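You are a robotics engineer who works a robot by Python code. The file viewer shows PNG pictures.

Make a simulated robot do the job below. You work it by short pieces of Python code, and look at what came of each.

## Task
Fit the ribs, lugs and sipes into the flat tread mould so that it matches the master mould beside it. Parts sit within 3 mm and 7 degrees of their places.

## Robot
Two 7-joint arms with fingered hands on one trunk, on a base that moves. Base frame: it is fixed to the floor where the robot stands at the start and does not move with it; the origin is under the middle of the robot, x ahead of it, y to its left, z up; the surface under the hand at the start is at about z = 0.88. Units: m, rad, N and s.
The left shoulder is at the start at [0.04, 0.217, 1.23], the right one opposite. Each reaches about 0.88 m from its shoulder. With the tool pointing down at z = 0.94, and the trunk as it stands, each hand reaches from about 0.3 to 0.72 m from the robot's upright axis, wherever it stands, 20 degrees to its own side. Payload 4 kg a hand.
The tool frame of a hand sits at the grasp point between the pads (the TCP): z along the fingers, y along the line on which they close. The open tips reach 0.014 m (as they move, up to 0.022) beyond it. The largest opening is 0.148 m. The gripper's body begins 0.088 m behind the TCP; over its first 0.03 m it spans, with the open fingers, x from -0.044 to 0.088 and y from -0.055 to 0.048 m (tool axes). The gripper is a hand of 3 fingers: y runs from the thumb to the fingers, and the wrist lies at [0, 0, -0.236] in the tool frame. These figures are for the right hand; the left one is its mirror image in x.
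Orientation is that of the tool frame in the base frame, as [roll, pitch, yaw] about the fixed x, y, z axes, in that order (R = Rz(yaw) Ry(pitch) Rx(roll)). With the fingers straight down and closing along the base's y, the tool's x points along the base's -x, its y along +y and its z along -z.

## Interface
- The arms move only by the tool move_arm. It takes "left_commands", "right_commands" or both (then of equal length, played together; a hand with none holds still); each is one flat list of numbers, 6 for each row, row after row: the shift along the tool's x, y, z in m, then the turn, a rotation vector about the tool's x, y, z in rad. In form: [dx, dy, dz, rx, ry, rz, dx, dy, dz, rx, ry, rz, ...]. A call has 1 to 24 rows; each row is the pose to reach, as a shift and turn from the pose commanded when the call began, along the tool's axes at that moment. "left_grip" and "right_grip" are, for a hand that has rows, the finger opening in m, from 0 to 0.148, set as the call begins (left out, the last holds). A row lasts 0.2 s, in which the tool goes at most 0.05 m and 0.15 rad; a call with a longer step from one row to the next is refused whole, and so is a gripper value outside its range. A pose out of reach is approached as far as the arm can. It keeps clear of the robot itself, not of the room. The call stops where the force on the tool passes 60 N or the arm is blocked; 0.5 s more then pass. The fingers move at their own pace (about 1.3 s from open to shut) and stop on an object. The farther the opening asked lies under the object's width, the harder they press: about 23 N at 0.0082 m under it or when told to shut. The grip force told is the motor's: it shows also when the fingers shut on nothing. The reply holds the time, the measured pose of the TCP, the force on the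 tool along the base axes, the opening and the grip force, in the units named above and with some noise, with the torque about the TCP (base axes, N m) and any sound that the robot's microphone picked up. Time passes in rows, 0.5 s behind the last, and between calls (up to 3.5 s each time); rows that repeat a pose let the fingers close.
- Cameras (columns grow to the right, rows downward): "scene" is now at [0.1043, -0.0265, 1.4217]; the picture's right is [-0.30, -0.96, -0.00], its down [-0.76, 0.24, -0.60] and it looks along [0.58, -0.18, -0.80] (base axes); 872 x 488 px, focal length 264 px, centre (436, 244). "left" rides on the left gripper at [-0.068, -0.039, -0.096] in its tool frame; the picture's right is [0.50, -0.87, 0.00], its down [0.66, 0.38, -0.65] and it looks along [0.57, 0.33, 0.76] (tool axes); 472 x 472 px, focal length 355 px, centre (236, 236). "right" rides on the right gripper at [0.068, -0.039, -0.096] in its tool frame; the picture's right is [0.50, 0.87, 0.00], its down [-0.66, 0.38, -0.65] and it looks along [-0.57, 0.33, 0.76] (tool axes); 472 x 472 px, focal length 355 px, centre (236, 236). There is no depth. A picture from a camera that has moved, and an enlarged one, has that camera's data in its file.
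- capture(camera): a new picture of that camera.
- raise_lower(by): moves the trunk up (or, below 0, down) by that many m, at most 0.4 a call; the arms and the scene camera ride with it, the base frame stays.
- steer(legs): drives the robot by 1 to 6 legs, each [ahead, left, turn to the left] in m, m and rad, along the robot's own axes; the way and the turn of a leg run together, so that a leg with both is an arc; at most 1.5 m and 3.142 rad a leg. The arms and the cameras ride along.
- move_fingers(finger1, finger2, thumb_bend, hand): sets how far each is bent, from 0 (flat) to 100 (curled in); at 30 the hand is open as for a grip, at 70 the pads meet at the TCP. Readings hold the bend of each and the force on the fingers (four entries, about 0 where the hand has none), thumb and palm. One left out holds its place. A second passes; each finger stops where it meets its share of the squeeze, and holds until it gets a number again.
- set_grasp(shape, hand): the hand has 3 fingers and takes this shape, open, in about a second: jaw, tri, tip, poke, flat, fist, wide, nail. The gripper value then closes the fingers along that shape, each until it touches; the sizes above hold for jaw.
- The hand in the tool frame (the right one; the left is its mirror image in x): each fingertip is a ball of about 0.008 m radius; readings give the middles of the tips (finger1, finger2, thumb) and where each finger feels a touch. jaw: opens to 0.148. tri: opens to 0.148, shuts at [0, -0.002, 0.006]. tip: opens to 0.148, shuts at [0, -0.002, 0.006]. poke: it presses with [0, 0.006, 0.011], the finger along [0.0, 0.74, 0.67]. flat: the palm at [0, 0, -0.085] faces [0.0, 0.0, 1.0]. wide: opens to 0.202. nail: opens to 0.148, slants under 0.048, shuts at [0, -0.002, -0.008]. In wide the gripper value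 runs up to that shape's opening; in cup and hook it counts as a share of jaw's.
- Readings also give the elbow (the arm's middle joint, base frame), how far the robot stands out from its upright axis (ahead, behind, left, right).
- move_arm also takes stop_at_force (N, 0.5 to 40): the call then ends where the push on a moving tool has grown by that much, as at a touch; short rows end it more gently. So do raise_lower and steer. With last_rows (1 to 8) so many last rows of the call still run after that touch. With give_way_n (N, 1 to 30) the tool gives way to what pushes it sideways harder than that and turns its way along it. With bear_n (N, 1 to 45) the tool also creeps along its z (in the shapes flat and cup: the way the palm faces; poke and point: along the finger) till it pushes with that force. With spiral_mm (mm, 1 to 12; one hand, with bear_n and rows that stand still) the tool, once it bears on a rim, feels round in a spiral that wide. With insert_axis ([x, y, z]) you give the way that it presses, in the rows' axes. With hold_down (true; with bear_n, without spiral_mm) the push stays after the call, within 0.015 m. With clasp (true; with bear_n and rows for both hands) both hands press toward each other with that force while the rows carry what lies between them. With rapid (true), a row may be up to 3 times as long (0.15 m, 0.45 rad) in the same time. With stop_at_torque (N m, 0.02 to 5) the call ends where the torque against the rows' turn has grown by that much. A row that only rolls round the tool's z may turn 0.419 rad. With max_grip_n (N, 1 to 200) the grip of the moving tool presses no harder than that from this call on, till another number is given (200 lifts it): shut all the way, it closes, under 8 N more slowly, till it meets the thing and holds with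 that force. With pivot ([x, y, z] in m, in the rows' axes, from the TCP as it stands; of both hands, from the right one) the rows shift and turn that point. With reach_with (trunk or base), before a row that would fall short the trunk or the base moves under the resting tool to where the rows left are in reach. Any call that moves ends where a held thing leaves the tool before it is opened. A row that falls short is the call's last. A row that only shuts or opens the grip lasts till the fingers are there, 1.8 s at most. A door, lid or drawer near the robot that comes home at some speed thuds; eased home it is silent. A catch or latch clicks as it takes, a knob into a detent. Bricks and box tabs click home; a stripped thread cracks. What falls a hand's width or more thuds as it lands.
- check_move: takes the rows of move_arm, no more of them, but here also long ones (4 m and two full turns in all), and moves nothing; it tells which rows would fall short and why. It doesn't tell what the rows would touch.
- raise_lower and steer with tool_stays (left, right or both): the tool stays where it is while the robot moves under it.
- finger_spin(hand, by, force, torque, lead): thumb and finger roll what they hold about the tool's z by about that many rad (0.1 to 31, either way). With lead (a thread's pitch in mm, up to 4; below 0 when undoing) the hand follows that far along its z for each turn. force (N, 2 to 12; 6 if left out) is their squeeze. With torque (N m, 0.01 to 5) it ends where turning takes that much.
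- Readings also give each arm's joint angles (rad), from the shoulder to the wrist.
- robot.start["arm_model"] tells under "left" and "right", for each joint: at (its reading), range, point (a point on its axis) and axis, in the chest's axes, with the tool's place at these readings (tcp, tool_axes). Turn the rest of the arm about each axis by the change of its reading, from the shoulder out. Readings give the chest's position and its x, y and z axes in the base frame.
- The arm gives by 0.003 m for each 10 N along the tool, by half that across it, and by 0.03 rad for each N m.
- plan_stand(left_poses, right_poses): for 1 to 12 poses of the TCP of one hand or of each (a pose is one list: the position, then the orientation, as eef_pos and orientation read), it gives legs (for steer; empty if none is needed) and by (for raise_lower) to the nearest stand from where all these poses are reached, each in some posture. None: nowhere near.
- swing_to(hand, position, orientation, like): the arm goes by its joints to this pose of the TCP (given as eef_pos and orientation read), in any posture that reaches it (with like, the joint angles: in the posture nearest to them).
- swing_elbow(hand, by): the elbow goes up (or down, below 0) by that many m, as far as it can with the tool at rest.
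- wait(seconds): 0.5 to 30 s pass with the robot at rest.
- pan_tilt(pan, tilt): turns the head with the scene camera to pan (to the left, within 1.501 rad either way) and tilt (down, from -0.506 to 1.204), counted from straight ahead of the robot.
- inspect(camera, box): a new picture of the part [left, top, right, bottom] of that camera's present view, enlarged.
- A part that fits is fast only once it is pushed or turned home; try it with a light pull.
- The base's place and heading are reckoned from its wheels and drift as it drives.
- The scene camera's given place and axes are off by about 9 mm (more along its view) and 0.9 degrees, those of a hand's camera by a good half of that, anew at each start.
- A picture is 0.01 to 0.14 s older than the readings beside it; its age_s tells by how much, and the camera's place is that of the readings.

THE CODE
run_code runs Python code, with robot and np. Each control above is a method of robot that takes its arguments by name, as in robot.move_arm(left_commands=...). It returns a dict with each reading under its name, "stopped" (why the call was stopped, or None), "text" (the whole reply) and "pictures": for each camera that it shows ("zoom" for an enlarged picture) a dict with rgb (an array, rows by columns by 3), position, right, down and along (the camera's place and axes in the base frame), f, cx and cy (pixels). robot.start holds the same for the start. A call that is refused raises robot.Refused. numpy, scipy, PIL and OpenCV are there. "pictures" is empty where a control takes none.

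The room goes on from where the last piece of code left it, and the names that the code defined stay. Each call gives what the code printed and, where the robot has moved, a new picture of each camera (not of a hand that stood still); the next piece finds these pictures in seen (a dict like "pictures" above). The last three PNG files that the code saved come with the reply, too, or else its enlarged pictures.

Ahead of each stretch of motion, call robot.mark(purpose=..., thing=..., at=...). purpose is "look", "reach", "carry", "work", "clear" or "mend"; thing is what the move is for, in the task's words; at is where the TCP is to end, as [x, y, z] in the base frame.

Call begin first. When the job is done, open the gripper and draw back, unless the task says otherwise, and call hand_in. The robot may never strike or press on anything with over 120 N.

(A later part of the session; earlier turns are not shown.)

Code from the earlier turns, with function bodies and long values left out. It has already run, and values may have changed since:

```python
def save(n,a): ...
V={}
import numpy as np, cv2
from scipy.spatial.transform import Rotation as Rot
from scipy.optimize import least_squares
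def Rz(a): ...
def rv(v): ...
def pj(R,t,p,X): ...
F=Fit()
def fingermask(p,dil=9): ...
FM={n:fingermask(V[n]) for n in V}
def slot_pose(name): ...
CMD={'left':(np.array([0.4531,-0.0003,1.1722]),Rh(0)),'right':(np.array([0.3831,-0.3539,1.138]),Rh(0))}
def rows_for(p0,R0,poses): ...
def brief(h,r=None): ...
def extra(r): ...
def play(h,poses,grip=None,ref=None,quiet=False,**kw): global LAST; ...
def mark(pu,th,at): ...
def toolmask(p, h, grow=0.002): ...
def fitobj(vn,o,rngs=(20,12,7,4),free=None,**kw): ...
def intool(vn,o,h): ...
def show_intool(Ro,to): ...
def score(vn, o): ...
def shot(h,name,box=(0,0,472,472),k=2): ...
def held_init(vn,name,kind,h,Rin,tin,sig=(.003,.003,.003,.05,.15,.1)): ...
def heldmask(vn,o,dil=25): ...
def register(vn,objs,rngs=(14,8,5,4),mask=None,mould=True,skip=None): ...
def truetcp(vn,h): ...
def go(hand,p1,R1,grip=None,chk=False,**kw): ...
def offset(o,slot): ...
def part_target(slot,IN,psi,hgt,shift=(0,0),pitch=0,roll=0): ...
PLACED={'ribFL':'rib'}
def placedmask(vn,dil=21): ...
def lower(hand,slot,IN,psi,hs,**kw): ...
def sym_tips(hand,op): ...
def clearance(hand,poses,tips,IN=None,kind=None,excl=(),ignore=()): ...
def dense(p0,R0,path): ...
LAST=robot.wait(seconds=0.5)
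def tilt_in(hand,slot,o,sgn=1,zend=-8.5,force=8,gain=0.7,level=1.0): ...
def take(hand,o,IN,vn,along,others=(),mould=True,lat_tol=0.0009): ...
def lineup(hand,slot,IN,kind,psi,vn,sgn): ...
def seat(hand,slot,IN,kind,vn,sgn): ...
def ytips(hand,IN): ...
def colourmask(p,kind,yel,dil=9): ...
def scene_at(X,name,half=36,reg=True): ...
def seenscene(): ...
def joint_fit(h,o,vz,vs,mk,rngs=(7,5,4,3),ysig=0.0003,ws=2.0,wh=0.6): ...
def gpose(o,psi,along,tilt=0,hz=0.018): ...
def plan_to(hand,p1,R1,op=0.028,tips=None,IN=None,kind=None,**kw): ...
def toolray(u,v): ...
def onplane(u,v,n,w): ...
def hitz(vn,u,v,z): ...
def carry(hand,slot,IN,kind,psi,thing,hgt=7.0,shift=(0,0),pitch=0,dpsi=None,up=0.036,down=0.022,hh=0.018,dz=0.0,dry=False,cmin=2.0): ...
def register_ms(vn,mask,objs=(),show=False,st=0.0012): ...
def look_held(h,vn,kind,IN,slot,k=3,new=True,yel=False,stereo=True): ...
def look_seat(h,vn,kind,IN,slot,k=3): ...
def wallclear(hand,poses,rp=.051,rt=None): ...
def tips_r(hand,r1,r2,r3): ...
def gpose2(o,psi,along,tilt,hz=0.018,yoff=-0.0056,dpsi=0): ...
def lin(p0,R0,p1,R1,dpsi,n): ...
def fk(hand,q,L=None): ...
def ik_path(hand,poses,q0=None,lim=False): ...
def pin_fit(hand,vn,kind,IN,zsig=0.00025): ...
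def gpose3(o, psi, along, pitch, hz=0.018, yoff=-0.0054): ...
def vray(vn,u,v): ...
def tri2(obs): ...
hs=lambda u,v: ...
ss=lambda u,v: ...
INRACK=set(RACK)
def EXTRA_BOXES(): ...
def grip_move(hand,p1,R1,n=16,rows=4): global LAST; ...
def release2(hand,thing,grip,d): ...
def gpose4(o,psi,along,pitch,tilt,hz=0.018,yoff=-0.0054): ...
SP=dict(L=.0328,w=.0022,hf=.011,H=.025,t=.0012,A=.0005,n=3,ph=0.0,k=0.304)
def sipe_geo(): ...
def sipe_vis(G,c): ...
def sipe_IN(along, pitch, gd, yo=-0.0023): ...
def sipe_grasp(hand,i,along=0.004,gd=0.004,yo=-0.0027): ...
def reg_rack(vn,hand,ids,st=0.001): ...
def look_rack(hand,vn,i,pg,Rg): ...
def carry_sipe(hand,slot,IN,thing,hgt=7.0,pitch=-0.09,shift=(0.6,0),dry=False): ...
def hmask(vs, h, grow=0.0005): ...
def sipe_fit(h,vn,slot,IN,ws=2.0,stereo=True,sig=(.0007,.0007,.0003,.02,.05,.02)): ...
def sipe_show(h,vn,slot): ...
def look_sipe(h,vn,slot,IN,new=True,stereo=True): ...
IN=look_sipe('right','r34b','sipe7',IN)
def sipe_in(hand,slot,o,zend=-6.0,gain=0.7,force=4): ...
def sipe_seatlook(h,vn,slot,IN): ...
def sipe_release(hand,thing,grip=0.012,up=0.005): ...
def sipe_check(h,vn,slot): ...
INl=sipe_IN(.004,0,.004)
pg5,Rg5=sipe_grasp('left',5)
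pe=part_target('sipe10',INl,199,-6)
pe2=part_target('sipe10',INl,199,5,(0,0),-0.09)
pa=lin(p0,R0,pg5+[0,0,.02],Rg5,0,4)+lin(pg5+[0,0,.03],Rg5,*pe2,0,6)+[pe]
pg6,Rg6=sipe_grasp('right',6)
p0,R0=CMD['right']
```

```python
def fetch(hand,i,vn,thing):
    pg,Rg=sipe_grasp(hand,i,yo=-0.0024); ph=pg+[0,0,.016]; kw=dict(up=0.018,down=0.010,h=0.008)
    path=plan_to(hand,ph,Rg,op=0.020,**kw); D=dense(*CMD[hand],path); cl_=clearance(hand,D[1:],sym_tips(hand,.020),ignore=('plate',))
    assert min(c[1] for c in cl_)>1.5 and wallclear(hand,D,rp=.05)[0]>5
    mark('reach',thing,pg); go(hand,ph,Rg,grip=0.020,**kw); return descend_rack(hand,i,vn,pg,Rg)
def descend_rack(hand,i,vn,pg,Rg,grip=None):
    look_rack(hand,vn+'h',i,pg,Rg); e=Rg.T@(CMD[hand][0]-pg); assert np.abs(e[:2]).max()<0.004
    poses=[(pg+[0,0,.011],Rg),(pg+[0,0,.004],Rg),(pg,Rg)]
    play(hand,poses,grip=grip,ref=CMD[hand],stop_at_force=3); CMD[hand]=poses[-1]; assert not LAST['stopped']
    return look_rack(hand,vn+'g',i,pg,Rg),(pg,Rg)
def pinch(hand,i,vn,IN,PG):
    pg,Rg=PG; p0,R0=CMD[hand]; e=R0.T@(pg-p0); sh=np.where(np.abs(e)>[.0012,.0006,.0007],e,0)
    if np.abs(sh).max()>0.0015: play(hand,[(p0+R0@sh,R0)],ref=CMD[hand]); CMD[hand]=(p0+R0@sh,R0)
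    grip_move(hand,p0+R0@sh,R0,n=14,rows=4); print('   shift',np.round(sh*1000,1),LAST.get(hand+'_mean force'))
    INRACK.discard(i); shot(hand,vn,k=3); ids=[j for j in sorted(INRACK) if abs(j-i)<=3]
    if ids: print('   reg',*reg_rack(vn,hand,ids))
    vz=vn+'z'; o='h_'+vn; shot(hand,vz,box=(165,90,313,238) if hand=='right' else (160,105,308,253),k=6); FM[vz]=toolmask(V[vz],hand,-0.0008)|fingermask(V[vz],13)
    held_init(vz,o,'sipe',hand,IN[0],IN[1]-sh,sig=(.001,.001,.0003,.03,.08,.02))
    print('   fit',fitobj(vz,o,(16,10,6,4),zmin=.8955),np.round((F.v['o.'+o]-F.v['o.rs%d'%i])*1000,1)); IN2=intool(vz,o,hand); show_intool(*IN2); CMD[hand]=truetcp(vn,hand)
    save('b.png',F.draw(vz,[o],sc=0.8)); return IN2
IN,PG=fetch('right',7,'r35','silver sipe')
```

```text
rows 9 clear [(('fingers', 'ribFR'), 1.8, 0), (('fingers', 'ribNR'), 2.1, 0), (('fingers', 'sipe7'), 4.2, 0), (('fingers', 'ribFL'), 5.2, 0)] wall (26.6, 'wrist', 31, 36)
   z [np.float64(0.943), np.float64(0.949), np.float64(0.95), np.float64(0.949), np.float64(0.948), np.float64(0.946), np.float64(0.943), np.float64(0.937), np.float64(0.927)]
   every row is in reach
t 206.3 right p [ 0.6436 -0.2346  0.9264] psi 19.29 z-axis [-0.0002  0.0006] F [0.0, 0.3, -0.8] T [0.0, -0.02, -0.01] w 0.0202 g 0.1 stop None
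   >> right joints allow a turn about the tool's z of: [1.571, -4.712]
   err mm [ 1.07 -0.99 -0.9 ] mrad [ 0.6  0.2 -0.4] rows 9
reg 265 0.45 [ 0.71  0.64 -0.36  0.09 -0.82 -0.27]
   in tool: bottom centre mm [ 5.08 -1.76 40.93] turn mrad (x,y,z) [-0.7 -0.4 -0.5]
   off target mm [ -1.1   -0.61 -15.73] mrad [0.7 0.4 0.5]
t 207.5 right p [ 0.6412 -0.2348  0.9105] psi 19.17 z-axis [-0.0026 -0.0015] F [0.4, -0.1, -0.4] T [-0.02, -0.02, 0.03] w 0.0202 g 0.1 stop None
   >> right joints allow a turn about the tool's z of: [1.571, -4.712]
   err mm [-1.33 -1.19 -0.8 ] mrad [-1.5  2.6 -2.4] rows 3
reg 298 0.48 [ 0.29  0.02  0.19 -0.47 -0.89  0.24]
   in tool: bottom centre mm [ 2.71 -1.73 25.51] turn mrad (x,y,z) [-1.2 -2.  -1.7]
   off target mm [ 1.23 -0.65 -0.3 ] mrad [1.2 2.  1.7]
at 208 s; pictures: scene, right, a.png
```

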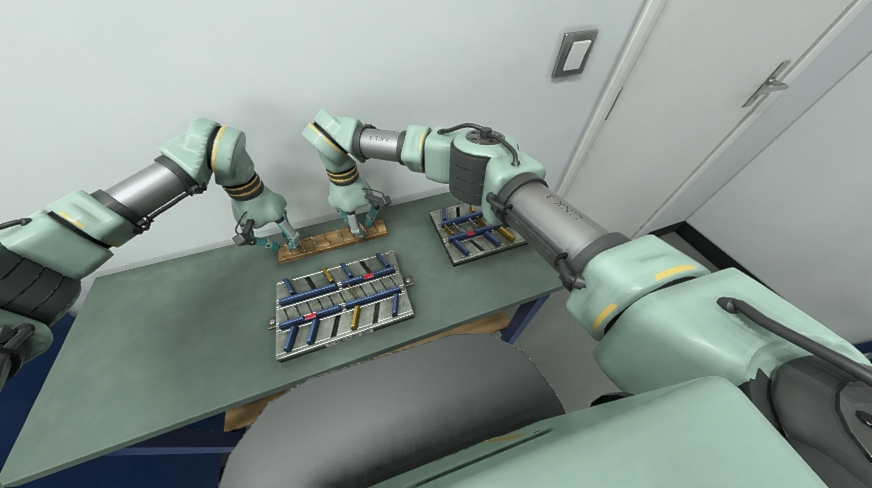

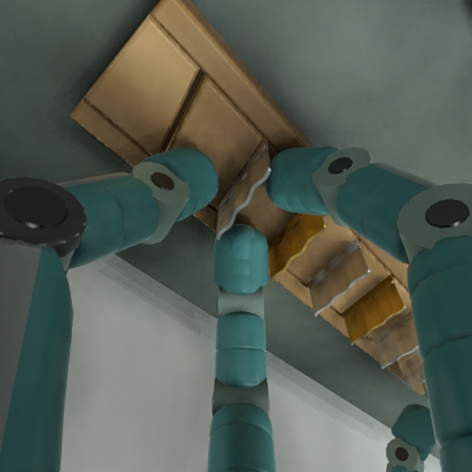

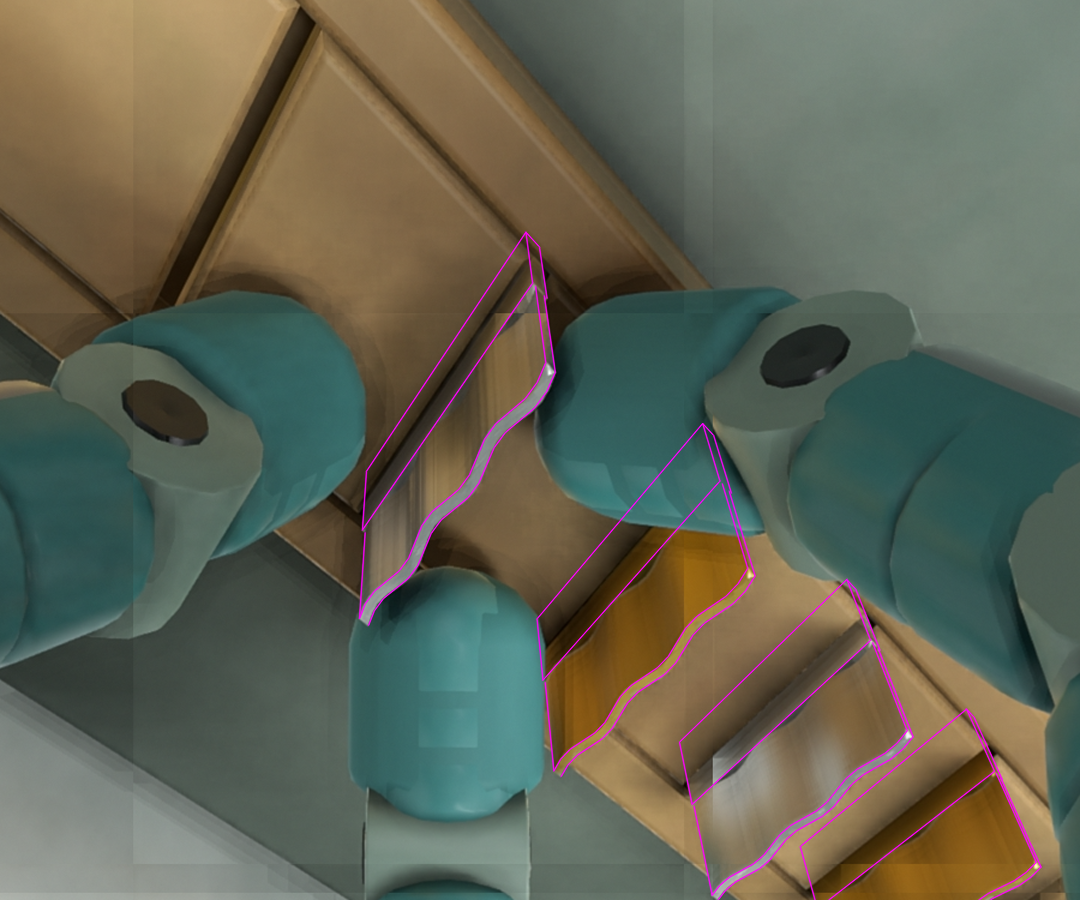

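```python
sipe_grasp.__defaults__=(0.0033,0.004,-0.0024)
PG=sipe_grasp('right',7)
IN=pinch('right',7,'r36',IN,PG)
assert LAST['right_finger forces'][4]>8
carry_sipe('right','sipe8',IN,'silver sipe')
IN=look_sipe('right','r37a','sipe8',IN)
```

```text
t 209.3 right p [ 0.6411 -0.2336  0.91  ] psi 19.17 z-axis [-0.002  -0.0034] F [0.9, -1.0, -0.1] T [-0.02, -0.07, -0.03] w 0.0023 g 14.1 stop None
   tips [[0.0067, 0.0043, 0.0051], [-0.0049, 0.005, 0.005], [0.0003, -0.0082, 0.0066]] [0.1, 0.0, 0.1, 0.0, 14.4, 0.0] [None, None, [-0.0003, -0.003, 0.0066]]
   shift [0.  0.6 0. ] [-0.02, -0.59, 0.21]
   reg 151 0.42 [ 0.72 -0.16  0.14  0.26 -0.24 -0.22]
   fit (35, np.float64(0.16)) [ 0.4  0.7 -0.3 -7.6 -6.6  4.5]
   in tool: bottom centre mm [ 2.41 -1.86 25.47] turn mrad (x,y,z) [4.4 2.7 5. ]
11 [(('part', 'ribFR'), 5.1, 33), (('part', 'plate'), 5.5, 34), (('part', 'ribNR'), 6.3, 32), (('fingers', 'sipe7'), 9.1, 34)] (27.2, 'wrist', 0, 44) [0.915, 0.923, 0.939, 0.954, 0.957, 0.957, 0.957, 0.956, 0.954, 0.946, 0.936]
t 211.9 right p [ 0.4618 -0.2099  0.9374] psi 20.11 z-axis [0.0856 0.0362] F [0.3, 0.4, -0.5] T [-0.01, -0.02, -0.01] w 0.002 g 14.3 stop None
   >> right joints allow a turn about the tool's z of: [1.047, -5.76]
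   err mm [-1.23  2.16  1.17] mrad [ 0.7 -0.1  5.6] rows 11
   tips [[0.0067, 0.0043, 0.0051], [-0.0049, 0.005, 0.005], [0.0003, -0.0082, 0.0066]]
   reg (139, 0.9, 1.24) [-0.64 -0.63 -0.24  2.33 -0.67 -3.82]
   true - cmd mm [-2.18  1.35  1.34] mrad [ 1.9 -0.6  1.6]
   as before [-0.98  2.04  8.33] [  1.7 -91.2   1.5] 
   hand only [-1.17  2.62  8.37] [ 23.6 -83.4  16.8] 0.67 (51, np.float64(0.33))
   joint [-1.42  2.57  8.45] [ 40.8 -99.   20.7] scene pts (16, 0.89, 1.02) scene reg (81, 0.59, 0.78)
   in tool: bottom centre mm [ 2.83 -1.33 25.31] turn mrad (x,y,z) [-35.6  -5.2 -12.4]
at 212 s; pictures: scene, right, b.png, a.png
```

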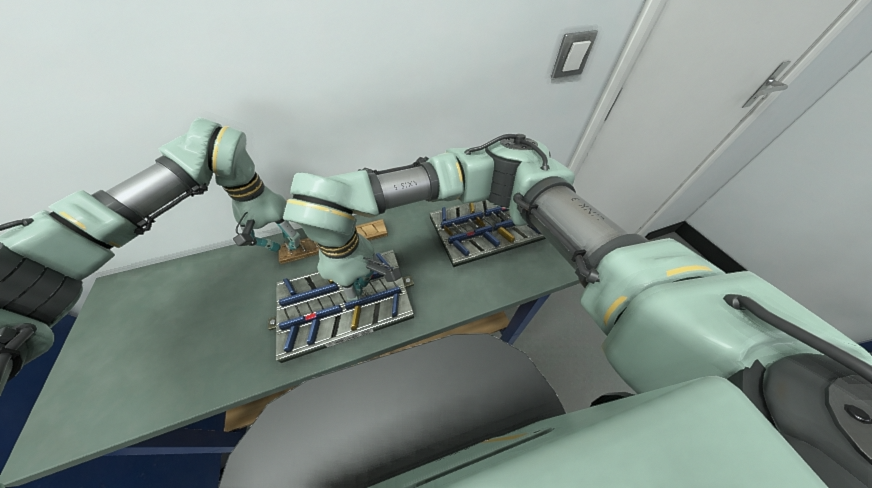

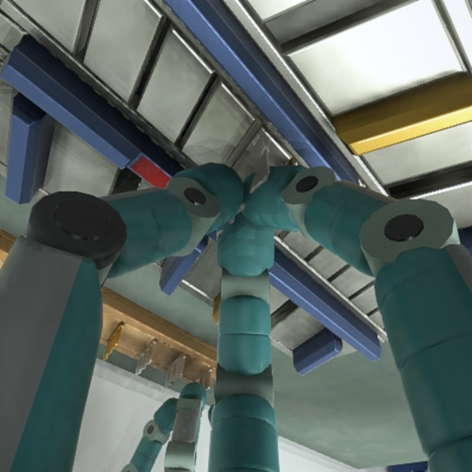

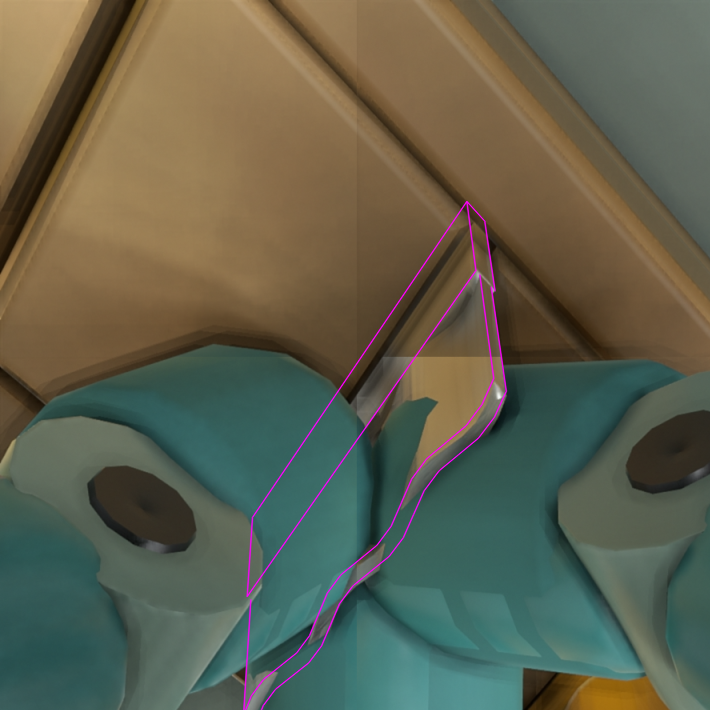

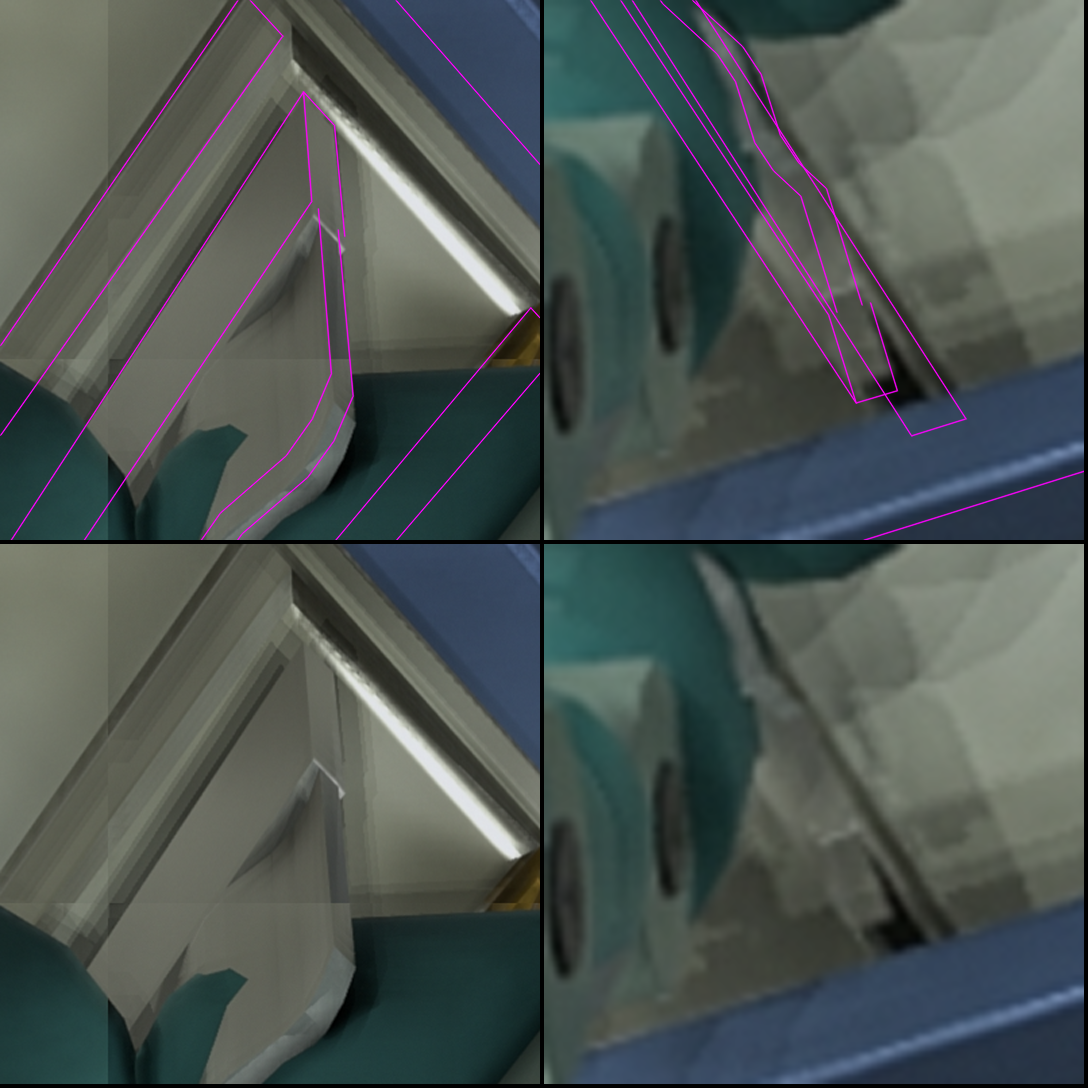

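```python
INr=intool('r36z','h_r36','right'); held_init('r37az','h_r37a','sipe','right',*INr,sig=(.0007,.0007,.0003,.02,.05,.02))
def enh(im,lo=1,hi=99):
    a,b=np.percentile(im,[lo,hi]); return np.clip((im.astype(np.float32)-a)/(b-a)*255,0,255).astype(np.uint8)
BOX={}
def sipe_show(h,vn,slot):
    o='h_'+vn; vs=vn+'s'; vz=vn+'z'; R_,t_=F.cam(V[vs]); Ro,to=F.pose(o); c,a=slot_pose(slot); X=to+Rz(a)@[-.012,0,.002]
    uv=pj(R_,t_,V[vs],X[None])[0]; b=[int(uv[0])-45,int(uv[1])-50,int(uv[0])+45,int(uv[1])+40]
    R_,t_=F.cam(V[vz]); uv=pj(R_,t_,V[vz],(to+Rz(a)@[-.012,0,.002])[None])[0]; u0=int(np.clip(uv[0]-180,0,888-360)); v0=int(np.clip(uv[1]-150,0,888-360)); bz=[u0,v0,u0+360,v0+360]
    BOX[vn]=(bz,b); raw=lambda v,bx,s:enh(cv2.resize(V[v]['rgb'][bx[1]:bx[3],bx[0]:bx[2]],None,fx=s,fy=s,interpolation=cv2.INTER_CUBIC),1,96)
    top=np.hstack([raw(vz,bz,2),raw(vs,b,8)]); bot=np.hstack([F.draw(vz,[o,'mould'],bz,2)[:720,:720],F.draw(vs,[o,'mould'],b,8)[:720,:720]]); save('a.png',np.vstack([top,bot]))
sipe_show('right','r37a','sipe8'); print(offset('h_r37a','sipe8'))
```

```text
(array([-0.98,  2.04,  8.33]), array([  1.7, -91.2,   1.5]))
at 212 s; pictures: a.png
```

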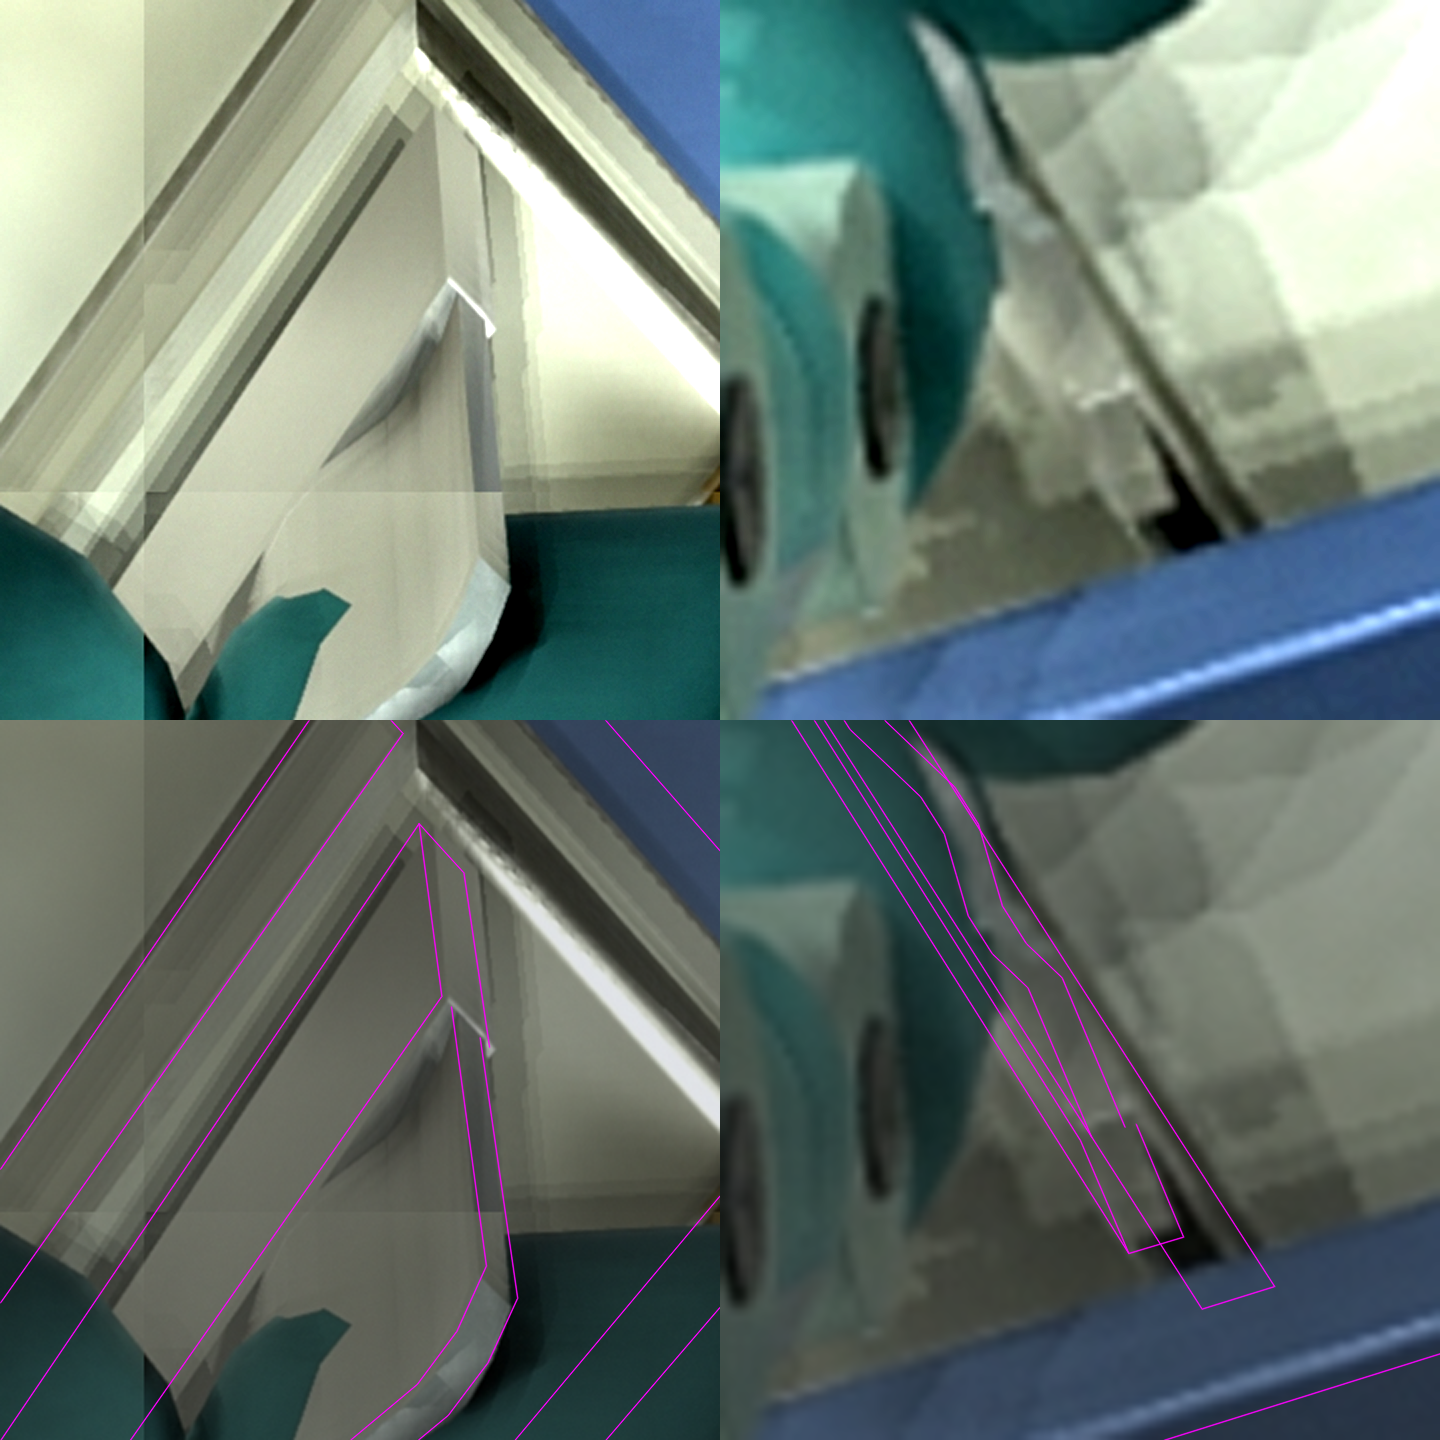

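```python
def spt(name):
    L,w,hf,H,t,k=[SP[x] for x in('L','w','hf','H','t','k')]; z={'B':0,'F':hf,'T':H}[name[0]]; hw=t/2 if name[0]=='T' else w/2; y={'r':-hw,'l':hw,'m':0}[name[1]]
    return np.array([-L/2+k*y,y,z])
def pick_fit(h,vn,slot,IN,hp,sp,sig=(.0007,.0007,.0004,.015,.05,.02),sh=2.0,ss=0.6):
    # hp, sp: corner name -> pixel in the tile that sipe_show saved (r: right side seen from the robot, l: left)
    o='h_'+vn; vz=vn+'z'; vs=vn+'s'; bz,b=BOX[vn]; held_init(vz,o,'sipe',h,*IN,sig=sig); x0=F.v['o.'+o].copy(); a=slot_pose(slot)[1]
    flip=Rz(np.pi) if np.cos(x0[3]-a)<0 else np.eye(3)
    obs=[(vz,flip@spt(n),np.array([bz[0]+(u+.5)/2-.5,bz[1]+(v+.5)/2-.5]),sh) for n,(u,v) in hp.items()]+[(vs,flip@spt(n),np.array([b[0]+(u-720+.5)/8-.5,b[1]+(v+.5)/8-.5]),ss) for n,(u,v) in sp.items()]
    def res(x):
        F.v['o.'+o][:]=x; Ro,to=F.pose(o); r=[]
        for v,P,uv,s in obs: R_,t_=F.cam(V[v]); r+=list((pj(R_,t_,V[v],(Ro@P+to)[None])[0]-uv)/s)
        return np.r_[r,(x-x0)/np.array(sig)]
    s=least_squares(res,x0,x_scale=np.array(sig)); r=res(s.x); print('   picked',*offset(o,slot),'res',np.round(r,1))
    Ro,to=F.pose(o); c,a=slot_pose(slot); print('   near bottom end in slot frame',np.round(Rz(-a)@(Ro@flip@spt('Bm')+to-c)*1000,2))
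    IN2=intool(vz,o,h); show_intool(*IN2); return IN2
IN=pick_fit('right','r37a','sipe8',INr,dict(Br=(434,110),Bl=(479,155),Fr=(448,279),Fl=(495,330),Tr=(477,557),Tl=(510,588)),dict(Fl=(1080,405),Fr=(1135,392),Br=(1176,503),Tm=(1038,232)))
def look_sipe(h,vn,slot,IN,new=True,auto=False):
    o='h_'+vn
    if new: shot(h,vn,k=3)
    held_init(vn,o,'sipe',h,*IN); register(vn,[],rngs=(16,12,8),mask=FM[vn]|heldmask(vn,o,35)|placedmask(vn,35)); held_init(vn,o,'sipe',h,*IN)
    print('   reg',*register_ms(vn,FM[vn]|heldmask(vn,o,30)|placedmask(vn),st=0.0009))
    if new:
        shot(h,vn+'z',box=(165,90,313,238) if h=='right' else (160,105,308,253),k=6); FM[vn+'z']=toolmask(V[vn+'z'],h,-0.0008)|fingermask(V[vn+'z'],13); scene_at(slot_pose(slot)[0],vn+'s')
    tt=truetcp(vn,h); print('   true - cmd mm',np.round((tt[0]-CMD[h][0])*1000,2),'mrad',np.round(Rot.from_matrix(tt[1]@CMD[h][1].T).as_rotvec()*1000,1)); CMD[h]=tt
    if auto: IN=sipe_fit(h,vn,slot,IN)
    else: held_init(vn+'z',o,'sipe',h,*IN); print('   as before',*offset(o,slot),'scene reg',F.stat(vn+'s','mould'))
    sipe_show(h,vn,slot); return IN
e,ro=offset('h_r37a','sipe8'); assert abs(e[1])<3.5 and e[2]>5
lower('right','sipe8',IN,19,[(5.6,(0.7,0),-0.09),(3.0,(0.7,0),-0.09)])
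IN=look_sipe('right','r37b','sipe8',IN)
```

```text
picked [-1.37  2.21  8.93] [ 20.2 -74.6   5.8] res [-0.8 -0.1 -0.7  1.1 -0.9  1.7 -0.5  1.9 -0.3  0.8 -0.6  1.3  0.9  2.4  1.1  1.7  1.9  3.6  3.   3.7 -0.6  0.   1.5  0.3  0.4  0.8]
   near bottom end in slot frame [-17.73   2.13   7.7 ]
   in tool: bottom centre mm [ 2.74 -1.69 24.85] turn mrad (x,y,z) [-14.4  19.2   1.6]
t 212.7 right p [ 0.4631 -0.2118  0.9303] psi 19.65 z-axis [0.1092 0.0237] F [-0.1, -0.3, -0.4] T [0.0, 0.0, 0.01] w 0.002 g 14.2 stop None
   >> right joints allow a turn about the tool's z of: [0.873, -5.76]
   err mm [ 0.08 -0.05 -1.31] mrad [ 0.6 -1.7  2.7] rows 2
   reg (130, 0.89, 1.09) [ 0.93 -0.69 -0.76  2.15  1.    1.49]
   true - cmd mm [ 1.24 -0.99 -0.68] mrad [ 2.8 -0.8  4.6]
   as before [ 1.59 -1.29  2.32] [  2.6 -91.7   4.5] scene reg (78, 0.51, 0.72)
at 213 s; pictures: scene, right, a.png
```

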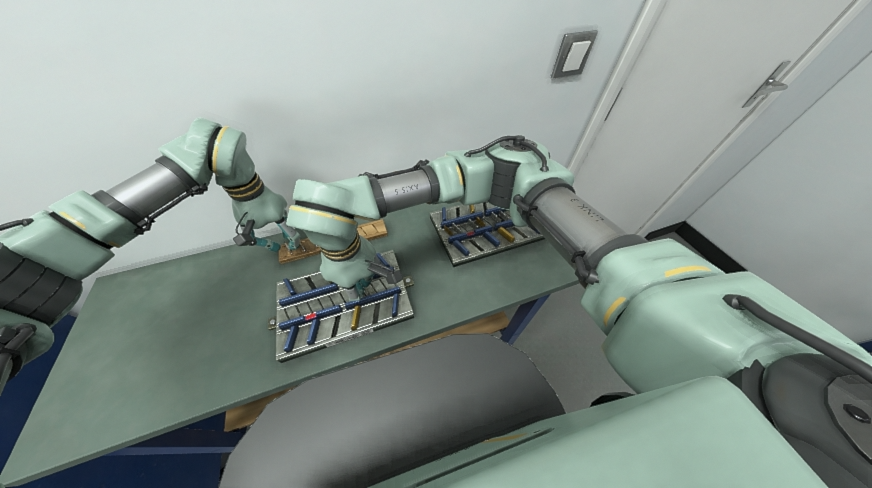

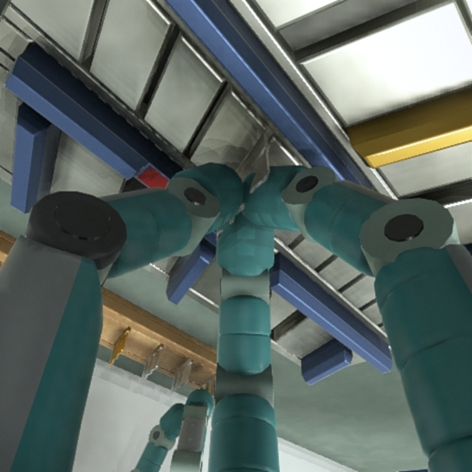

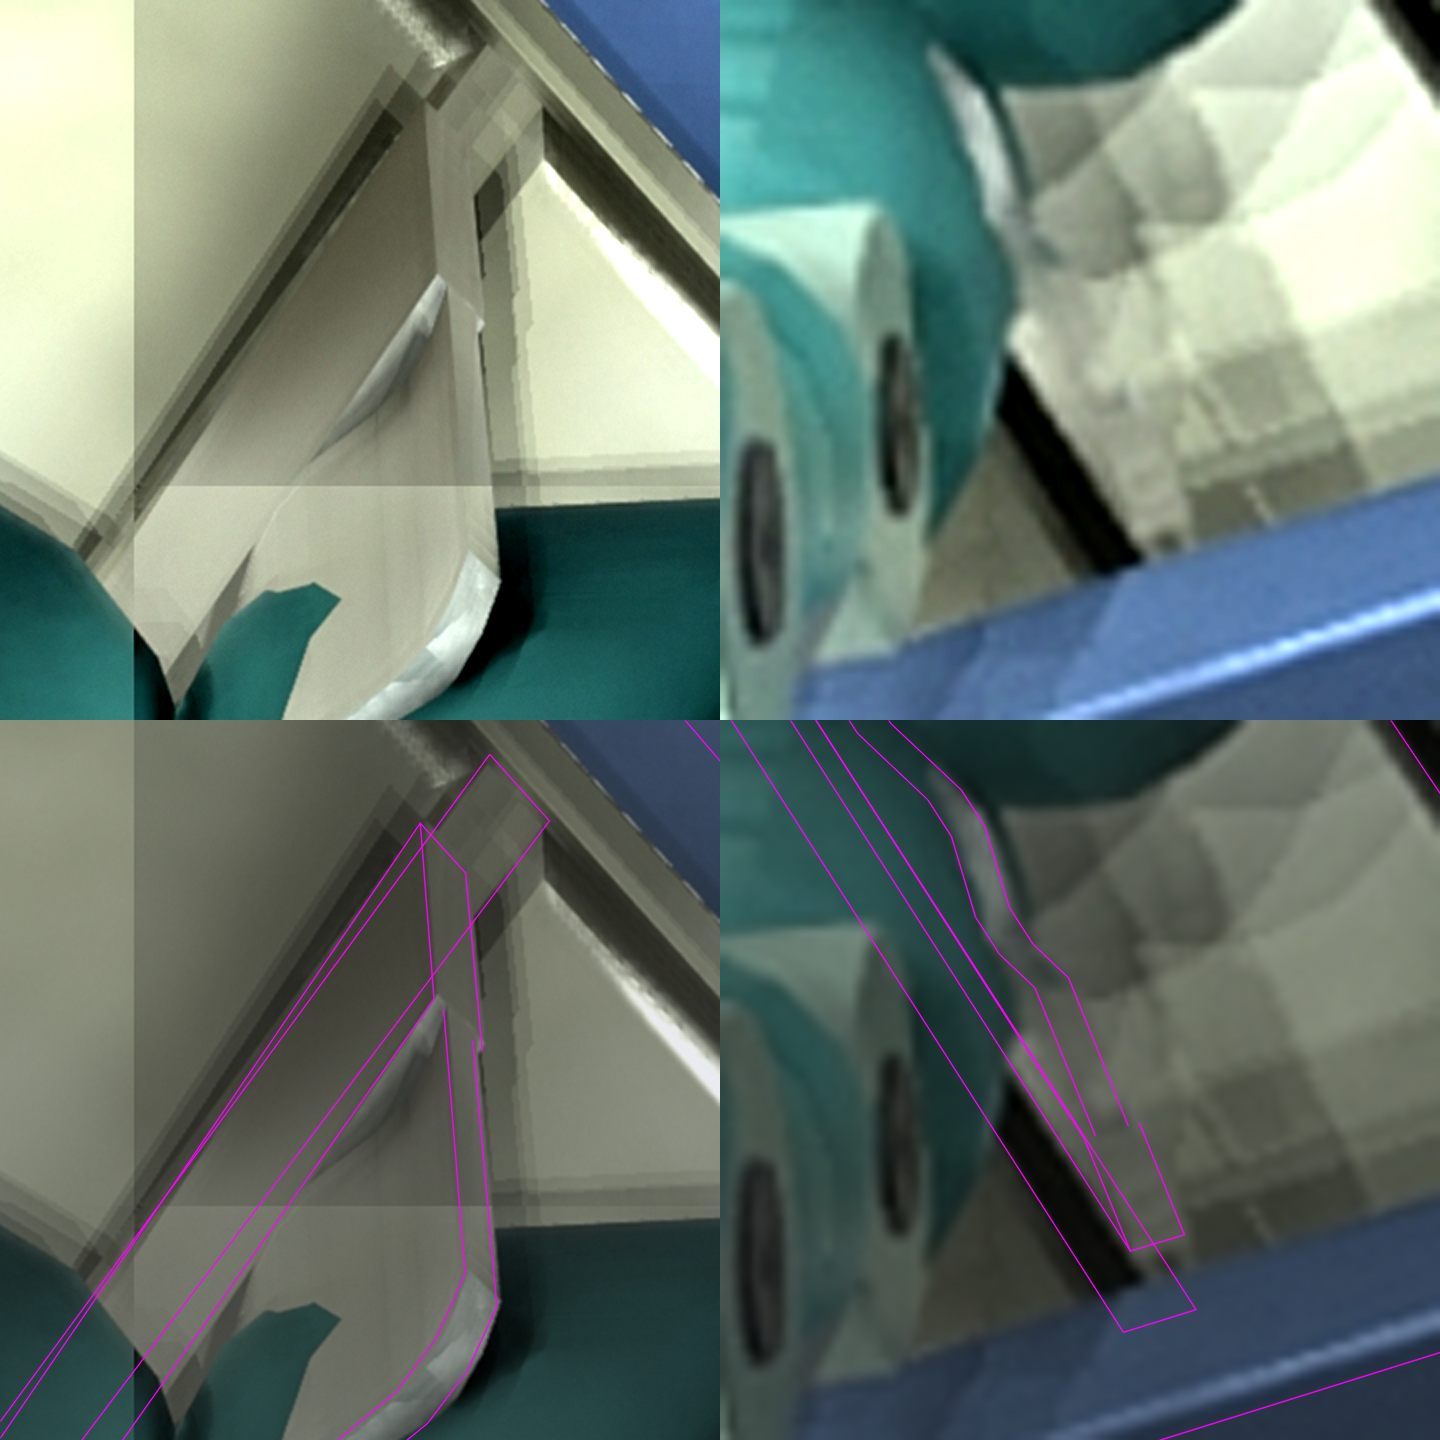

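```python
lower('right','sipe8',IN,19,[(2.9,(0.7,-0.15),-0.09)])
IN=look_sipe('right','r37c','sipe8',IN)
```

```text
t 213.3 right p [ 0.462  -0.2129  0.9315] psi 19.03 z-axis [0.1088 0.0244] F [0.4, 0.0, -1.0] T [0.0, -0.03, 0.02] w 0.002 g 14.4 stop None
   >> right joints allow a turn about the tool's z of: [0.873, -5.76]
   err mm [-1.07 -1.   -0.01] mrad [ 2.5 -1.  -8.1] rows 1
   reg (129, 1.08, 1.35) [ 0.33 -0.68 -0.25  5.94  0.   -0.97]
   true - cmd mm [-0.97 -1.69  0.46] mrad [ 7.  -0.2 -7.5]
   as before [-0.73 -1.26  3.35] [  6.2 -92.5  -7.8] scene reg (77, 0.52, 0.8)
at 213 s; pictures: scene, a.png
```

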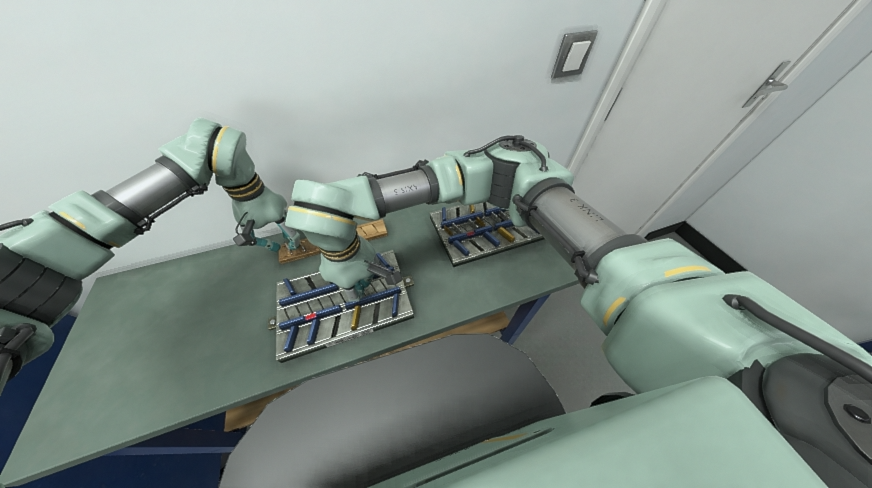

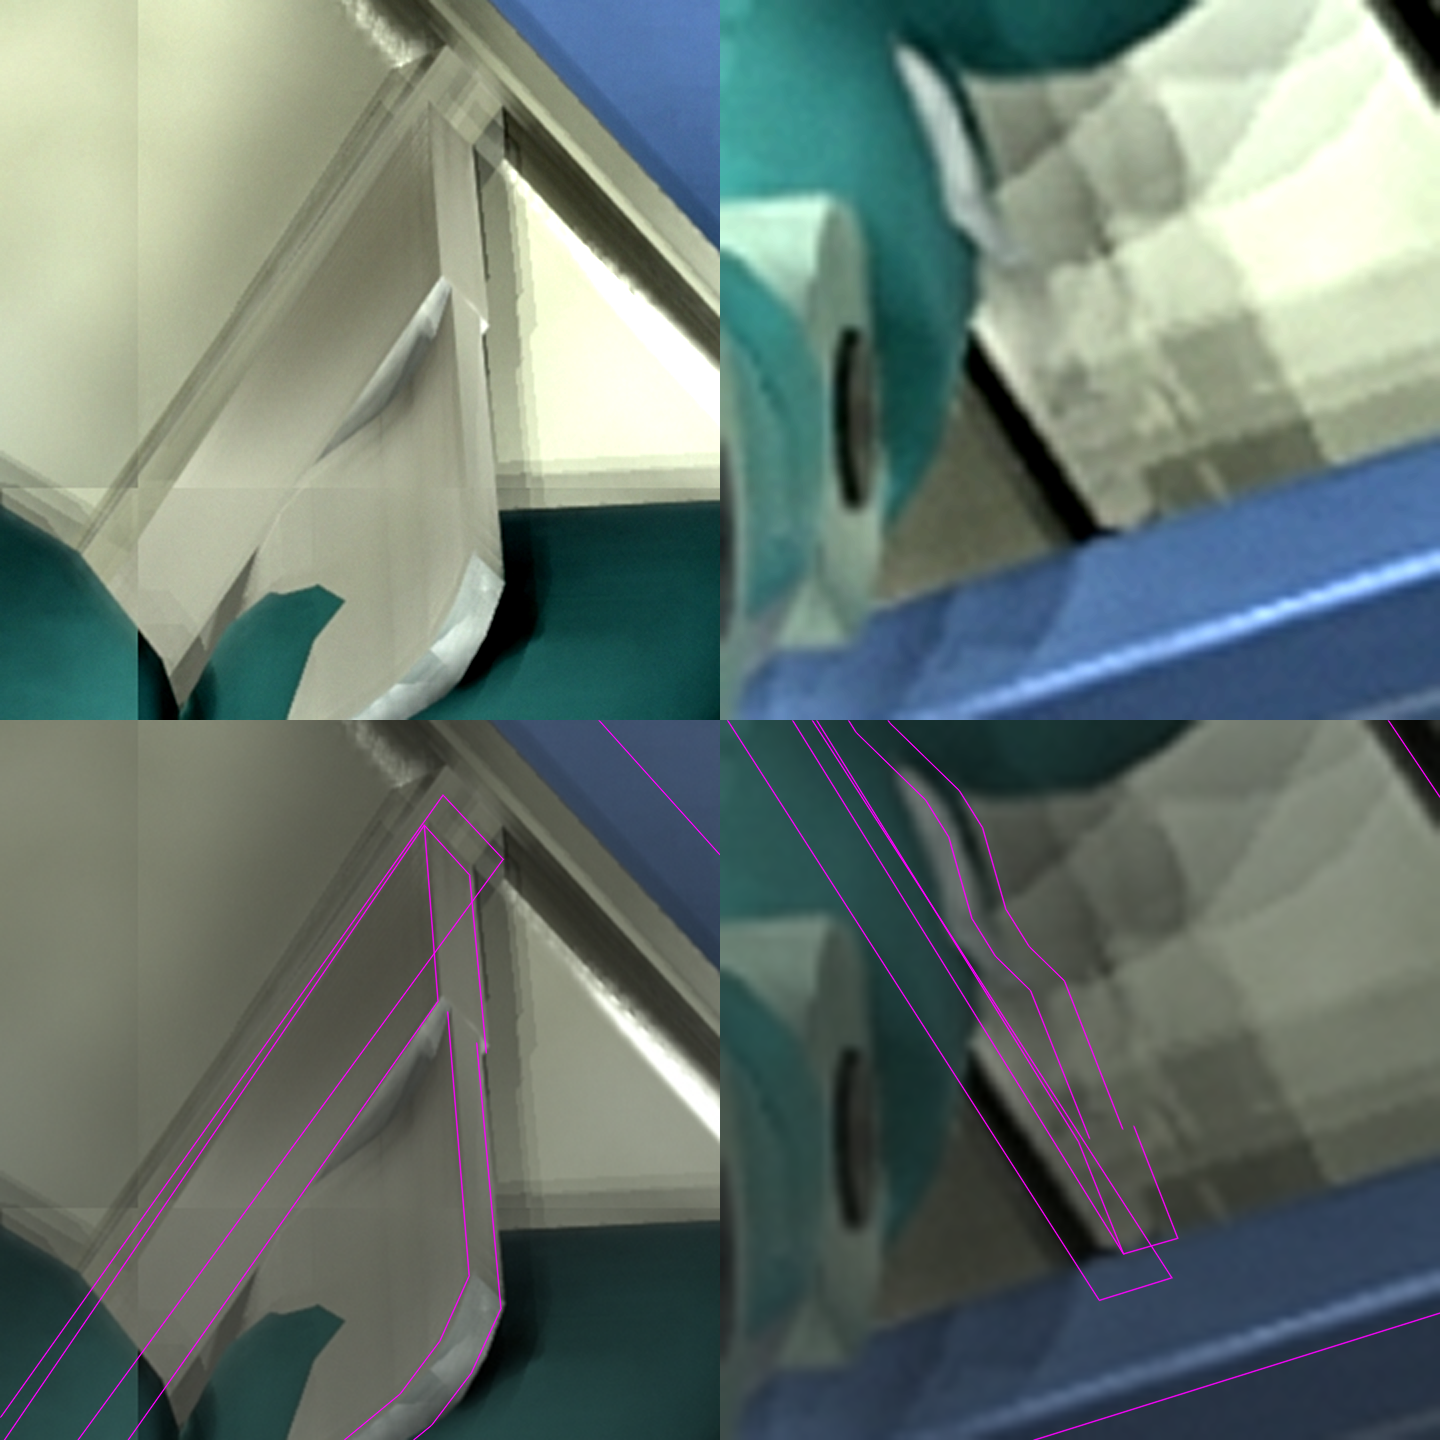

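```python
SSL=0.0338
def slotpt(slot,name):
    c,a=slot_pose(slot); y={'r':-1,'l':1}[name[1]]*0.00135; return c+Rz(a)@[-SSL/2+SP['k']*y,y,-0.001]
def pick_fit(h,vn,slot,IN,hp,sp,sig=(.0005,.0005,.0004,.01,.03,.015),sh=2.0,ss=0.7):
    o='h_'+vn; vz=vn+'z'; vs=vn+'s'; bz,b=BOX[vn]; pid='n.'+V[vz]['pid']; n0=F.v[pid].copy(); a=slot_pose(slot)[1]
    held_init(vz,o,'sipe',h,*IN,sig=sig); x0=F.v['o.'+o].copy(); flip=Rz(np.pi) if np.cos(x0[3]-a)<0 else np.eye(3)
    obs=[(vz,n,np.array([bz[0]+(u+.5)/2-.5,bz[1]+(v+.5)/2-.5]),sh) for n,(u,v) in hp.items()]+[(vs,n,np.array([b[0]+(u-720+.5)/8-.5,b[1]+(v+.5)/8-.5]),ss) for n,(u,v) in sp.items()]
    S=np.r_[sig,.001,.001,.0006]
    def res(d):
        F.v[pid][:3]=n0[:3]+d[6:]; F.v['o.'+o][:]=x0+d[:6]; F.v['o.'+o][:3]+=d[6:]; Ro,to=F.pose(o); r=[]
        for v,n,uv,s in obs:
            R_,t_=F.cam(V[v]); X=slotpt(slot,n) if n[0]=='S' else Ro@flip@spt(n[:2])+to; dd=(pj(R_,t_,V[v],X[None])[0]-uv)/s
            if n.endswith('~'):
                e=pj(R_,t_,V[v],(X+Rz(a)@[.003,0,0])[None])[0]-pj(R_,t_,V[v],X[None])[0]; e/=np.linalg.norm(e); dd=np.array([dd[0]*e[1]-dd[1]*e[0]])
            r+=list(dd)
        return np.r_[r,d/S]
    s=least_squares(res,np.zeros(9),x_scale=S,loss='soft_l1'); r=res(s.x); print('   picked',*offset(o,slot),'res',np.round(r,1))
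    Ro,to=F.pose(o); c,a=slot_pose(slot); print('   near bottom end in slot frame (slot end -16.9)',np.round(Rz(-a)@(Ro@flip@spt('Bm')+to-c)*1000,2))
    IN2=intool(vz,o,h); show_intool(*IN2); CMD[h]=truetcp(vn,h); return IN2
bz,b=BOX['r37c']
IN=pick_fit('right','r37c','sipe8',IN,dict(Br=(429,103),Bl=(474,148),Fr=(444,277),Fl=(489,327),Tr=(473,553),Tl=(505,584),Sr=(443,46),Sl=(504,108)),{'Bl':(1098,527),'Tm~':(1012,250),'Bl~':(1000,362)})
sipe_show('right','r37c','sipe8')
```

```text
picked [-0.16 -0.67  3.3 ] [  5.2 -91.9  -8.1] res [-0.3 -0.4 -0.2  0.8 -0.5  0.1  0.3  0.5  0.2 -0.2  0.1  0.2  0.1 -0.7 -0.   0.   1.5  1.5 -0.9  0.7 -0.2 -0.  -0.3 -0.  -0.   0.   0.5  0.8  0.1]
   near bottom end in slot frame (slot end -16.9) [-16.49  -0.53   1.79]
   in tool: bottom centre mm [ 2.87 -1.66 24.97] turn mrad (x,y,z) [-13.3  19.9   1.9]
at 213 s; pictures: a.png
```

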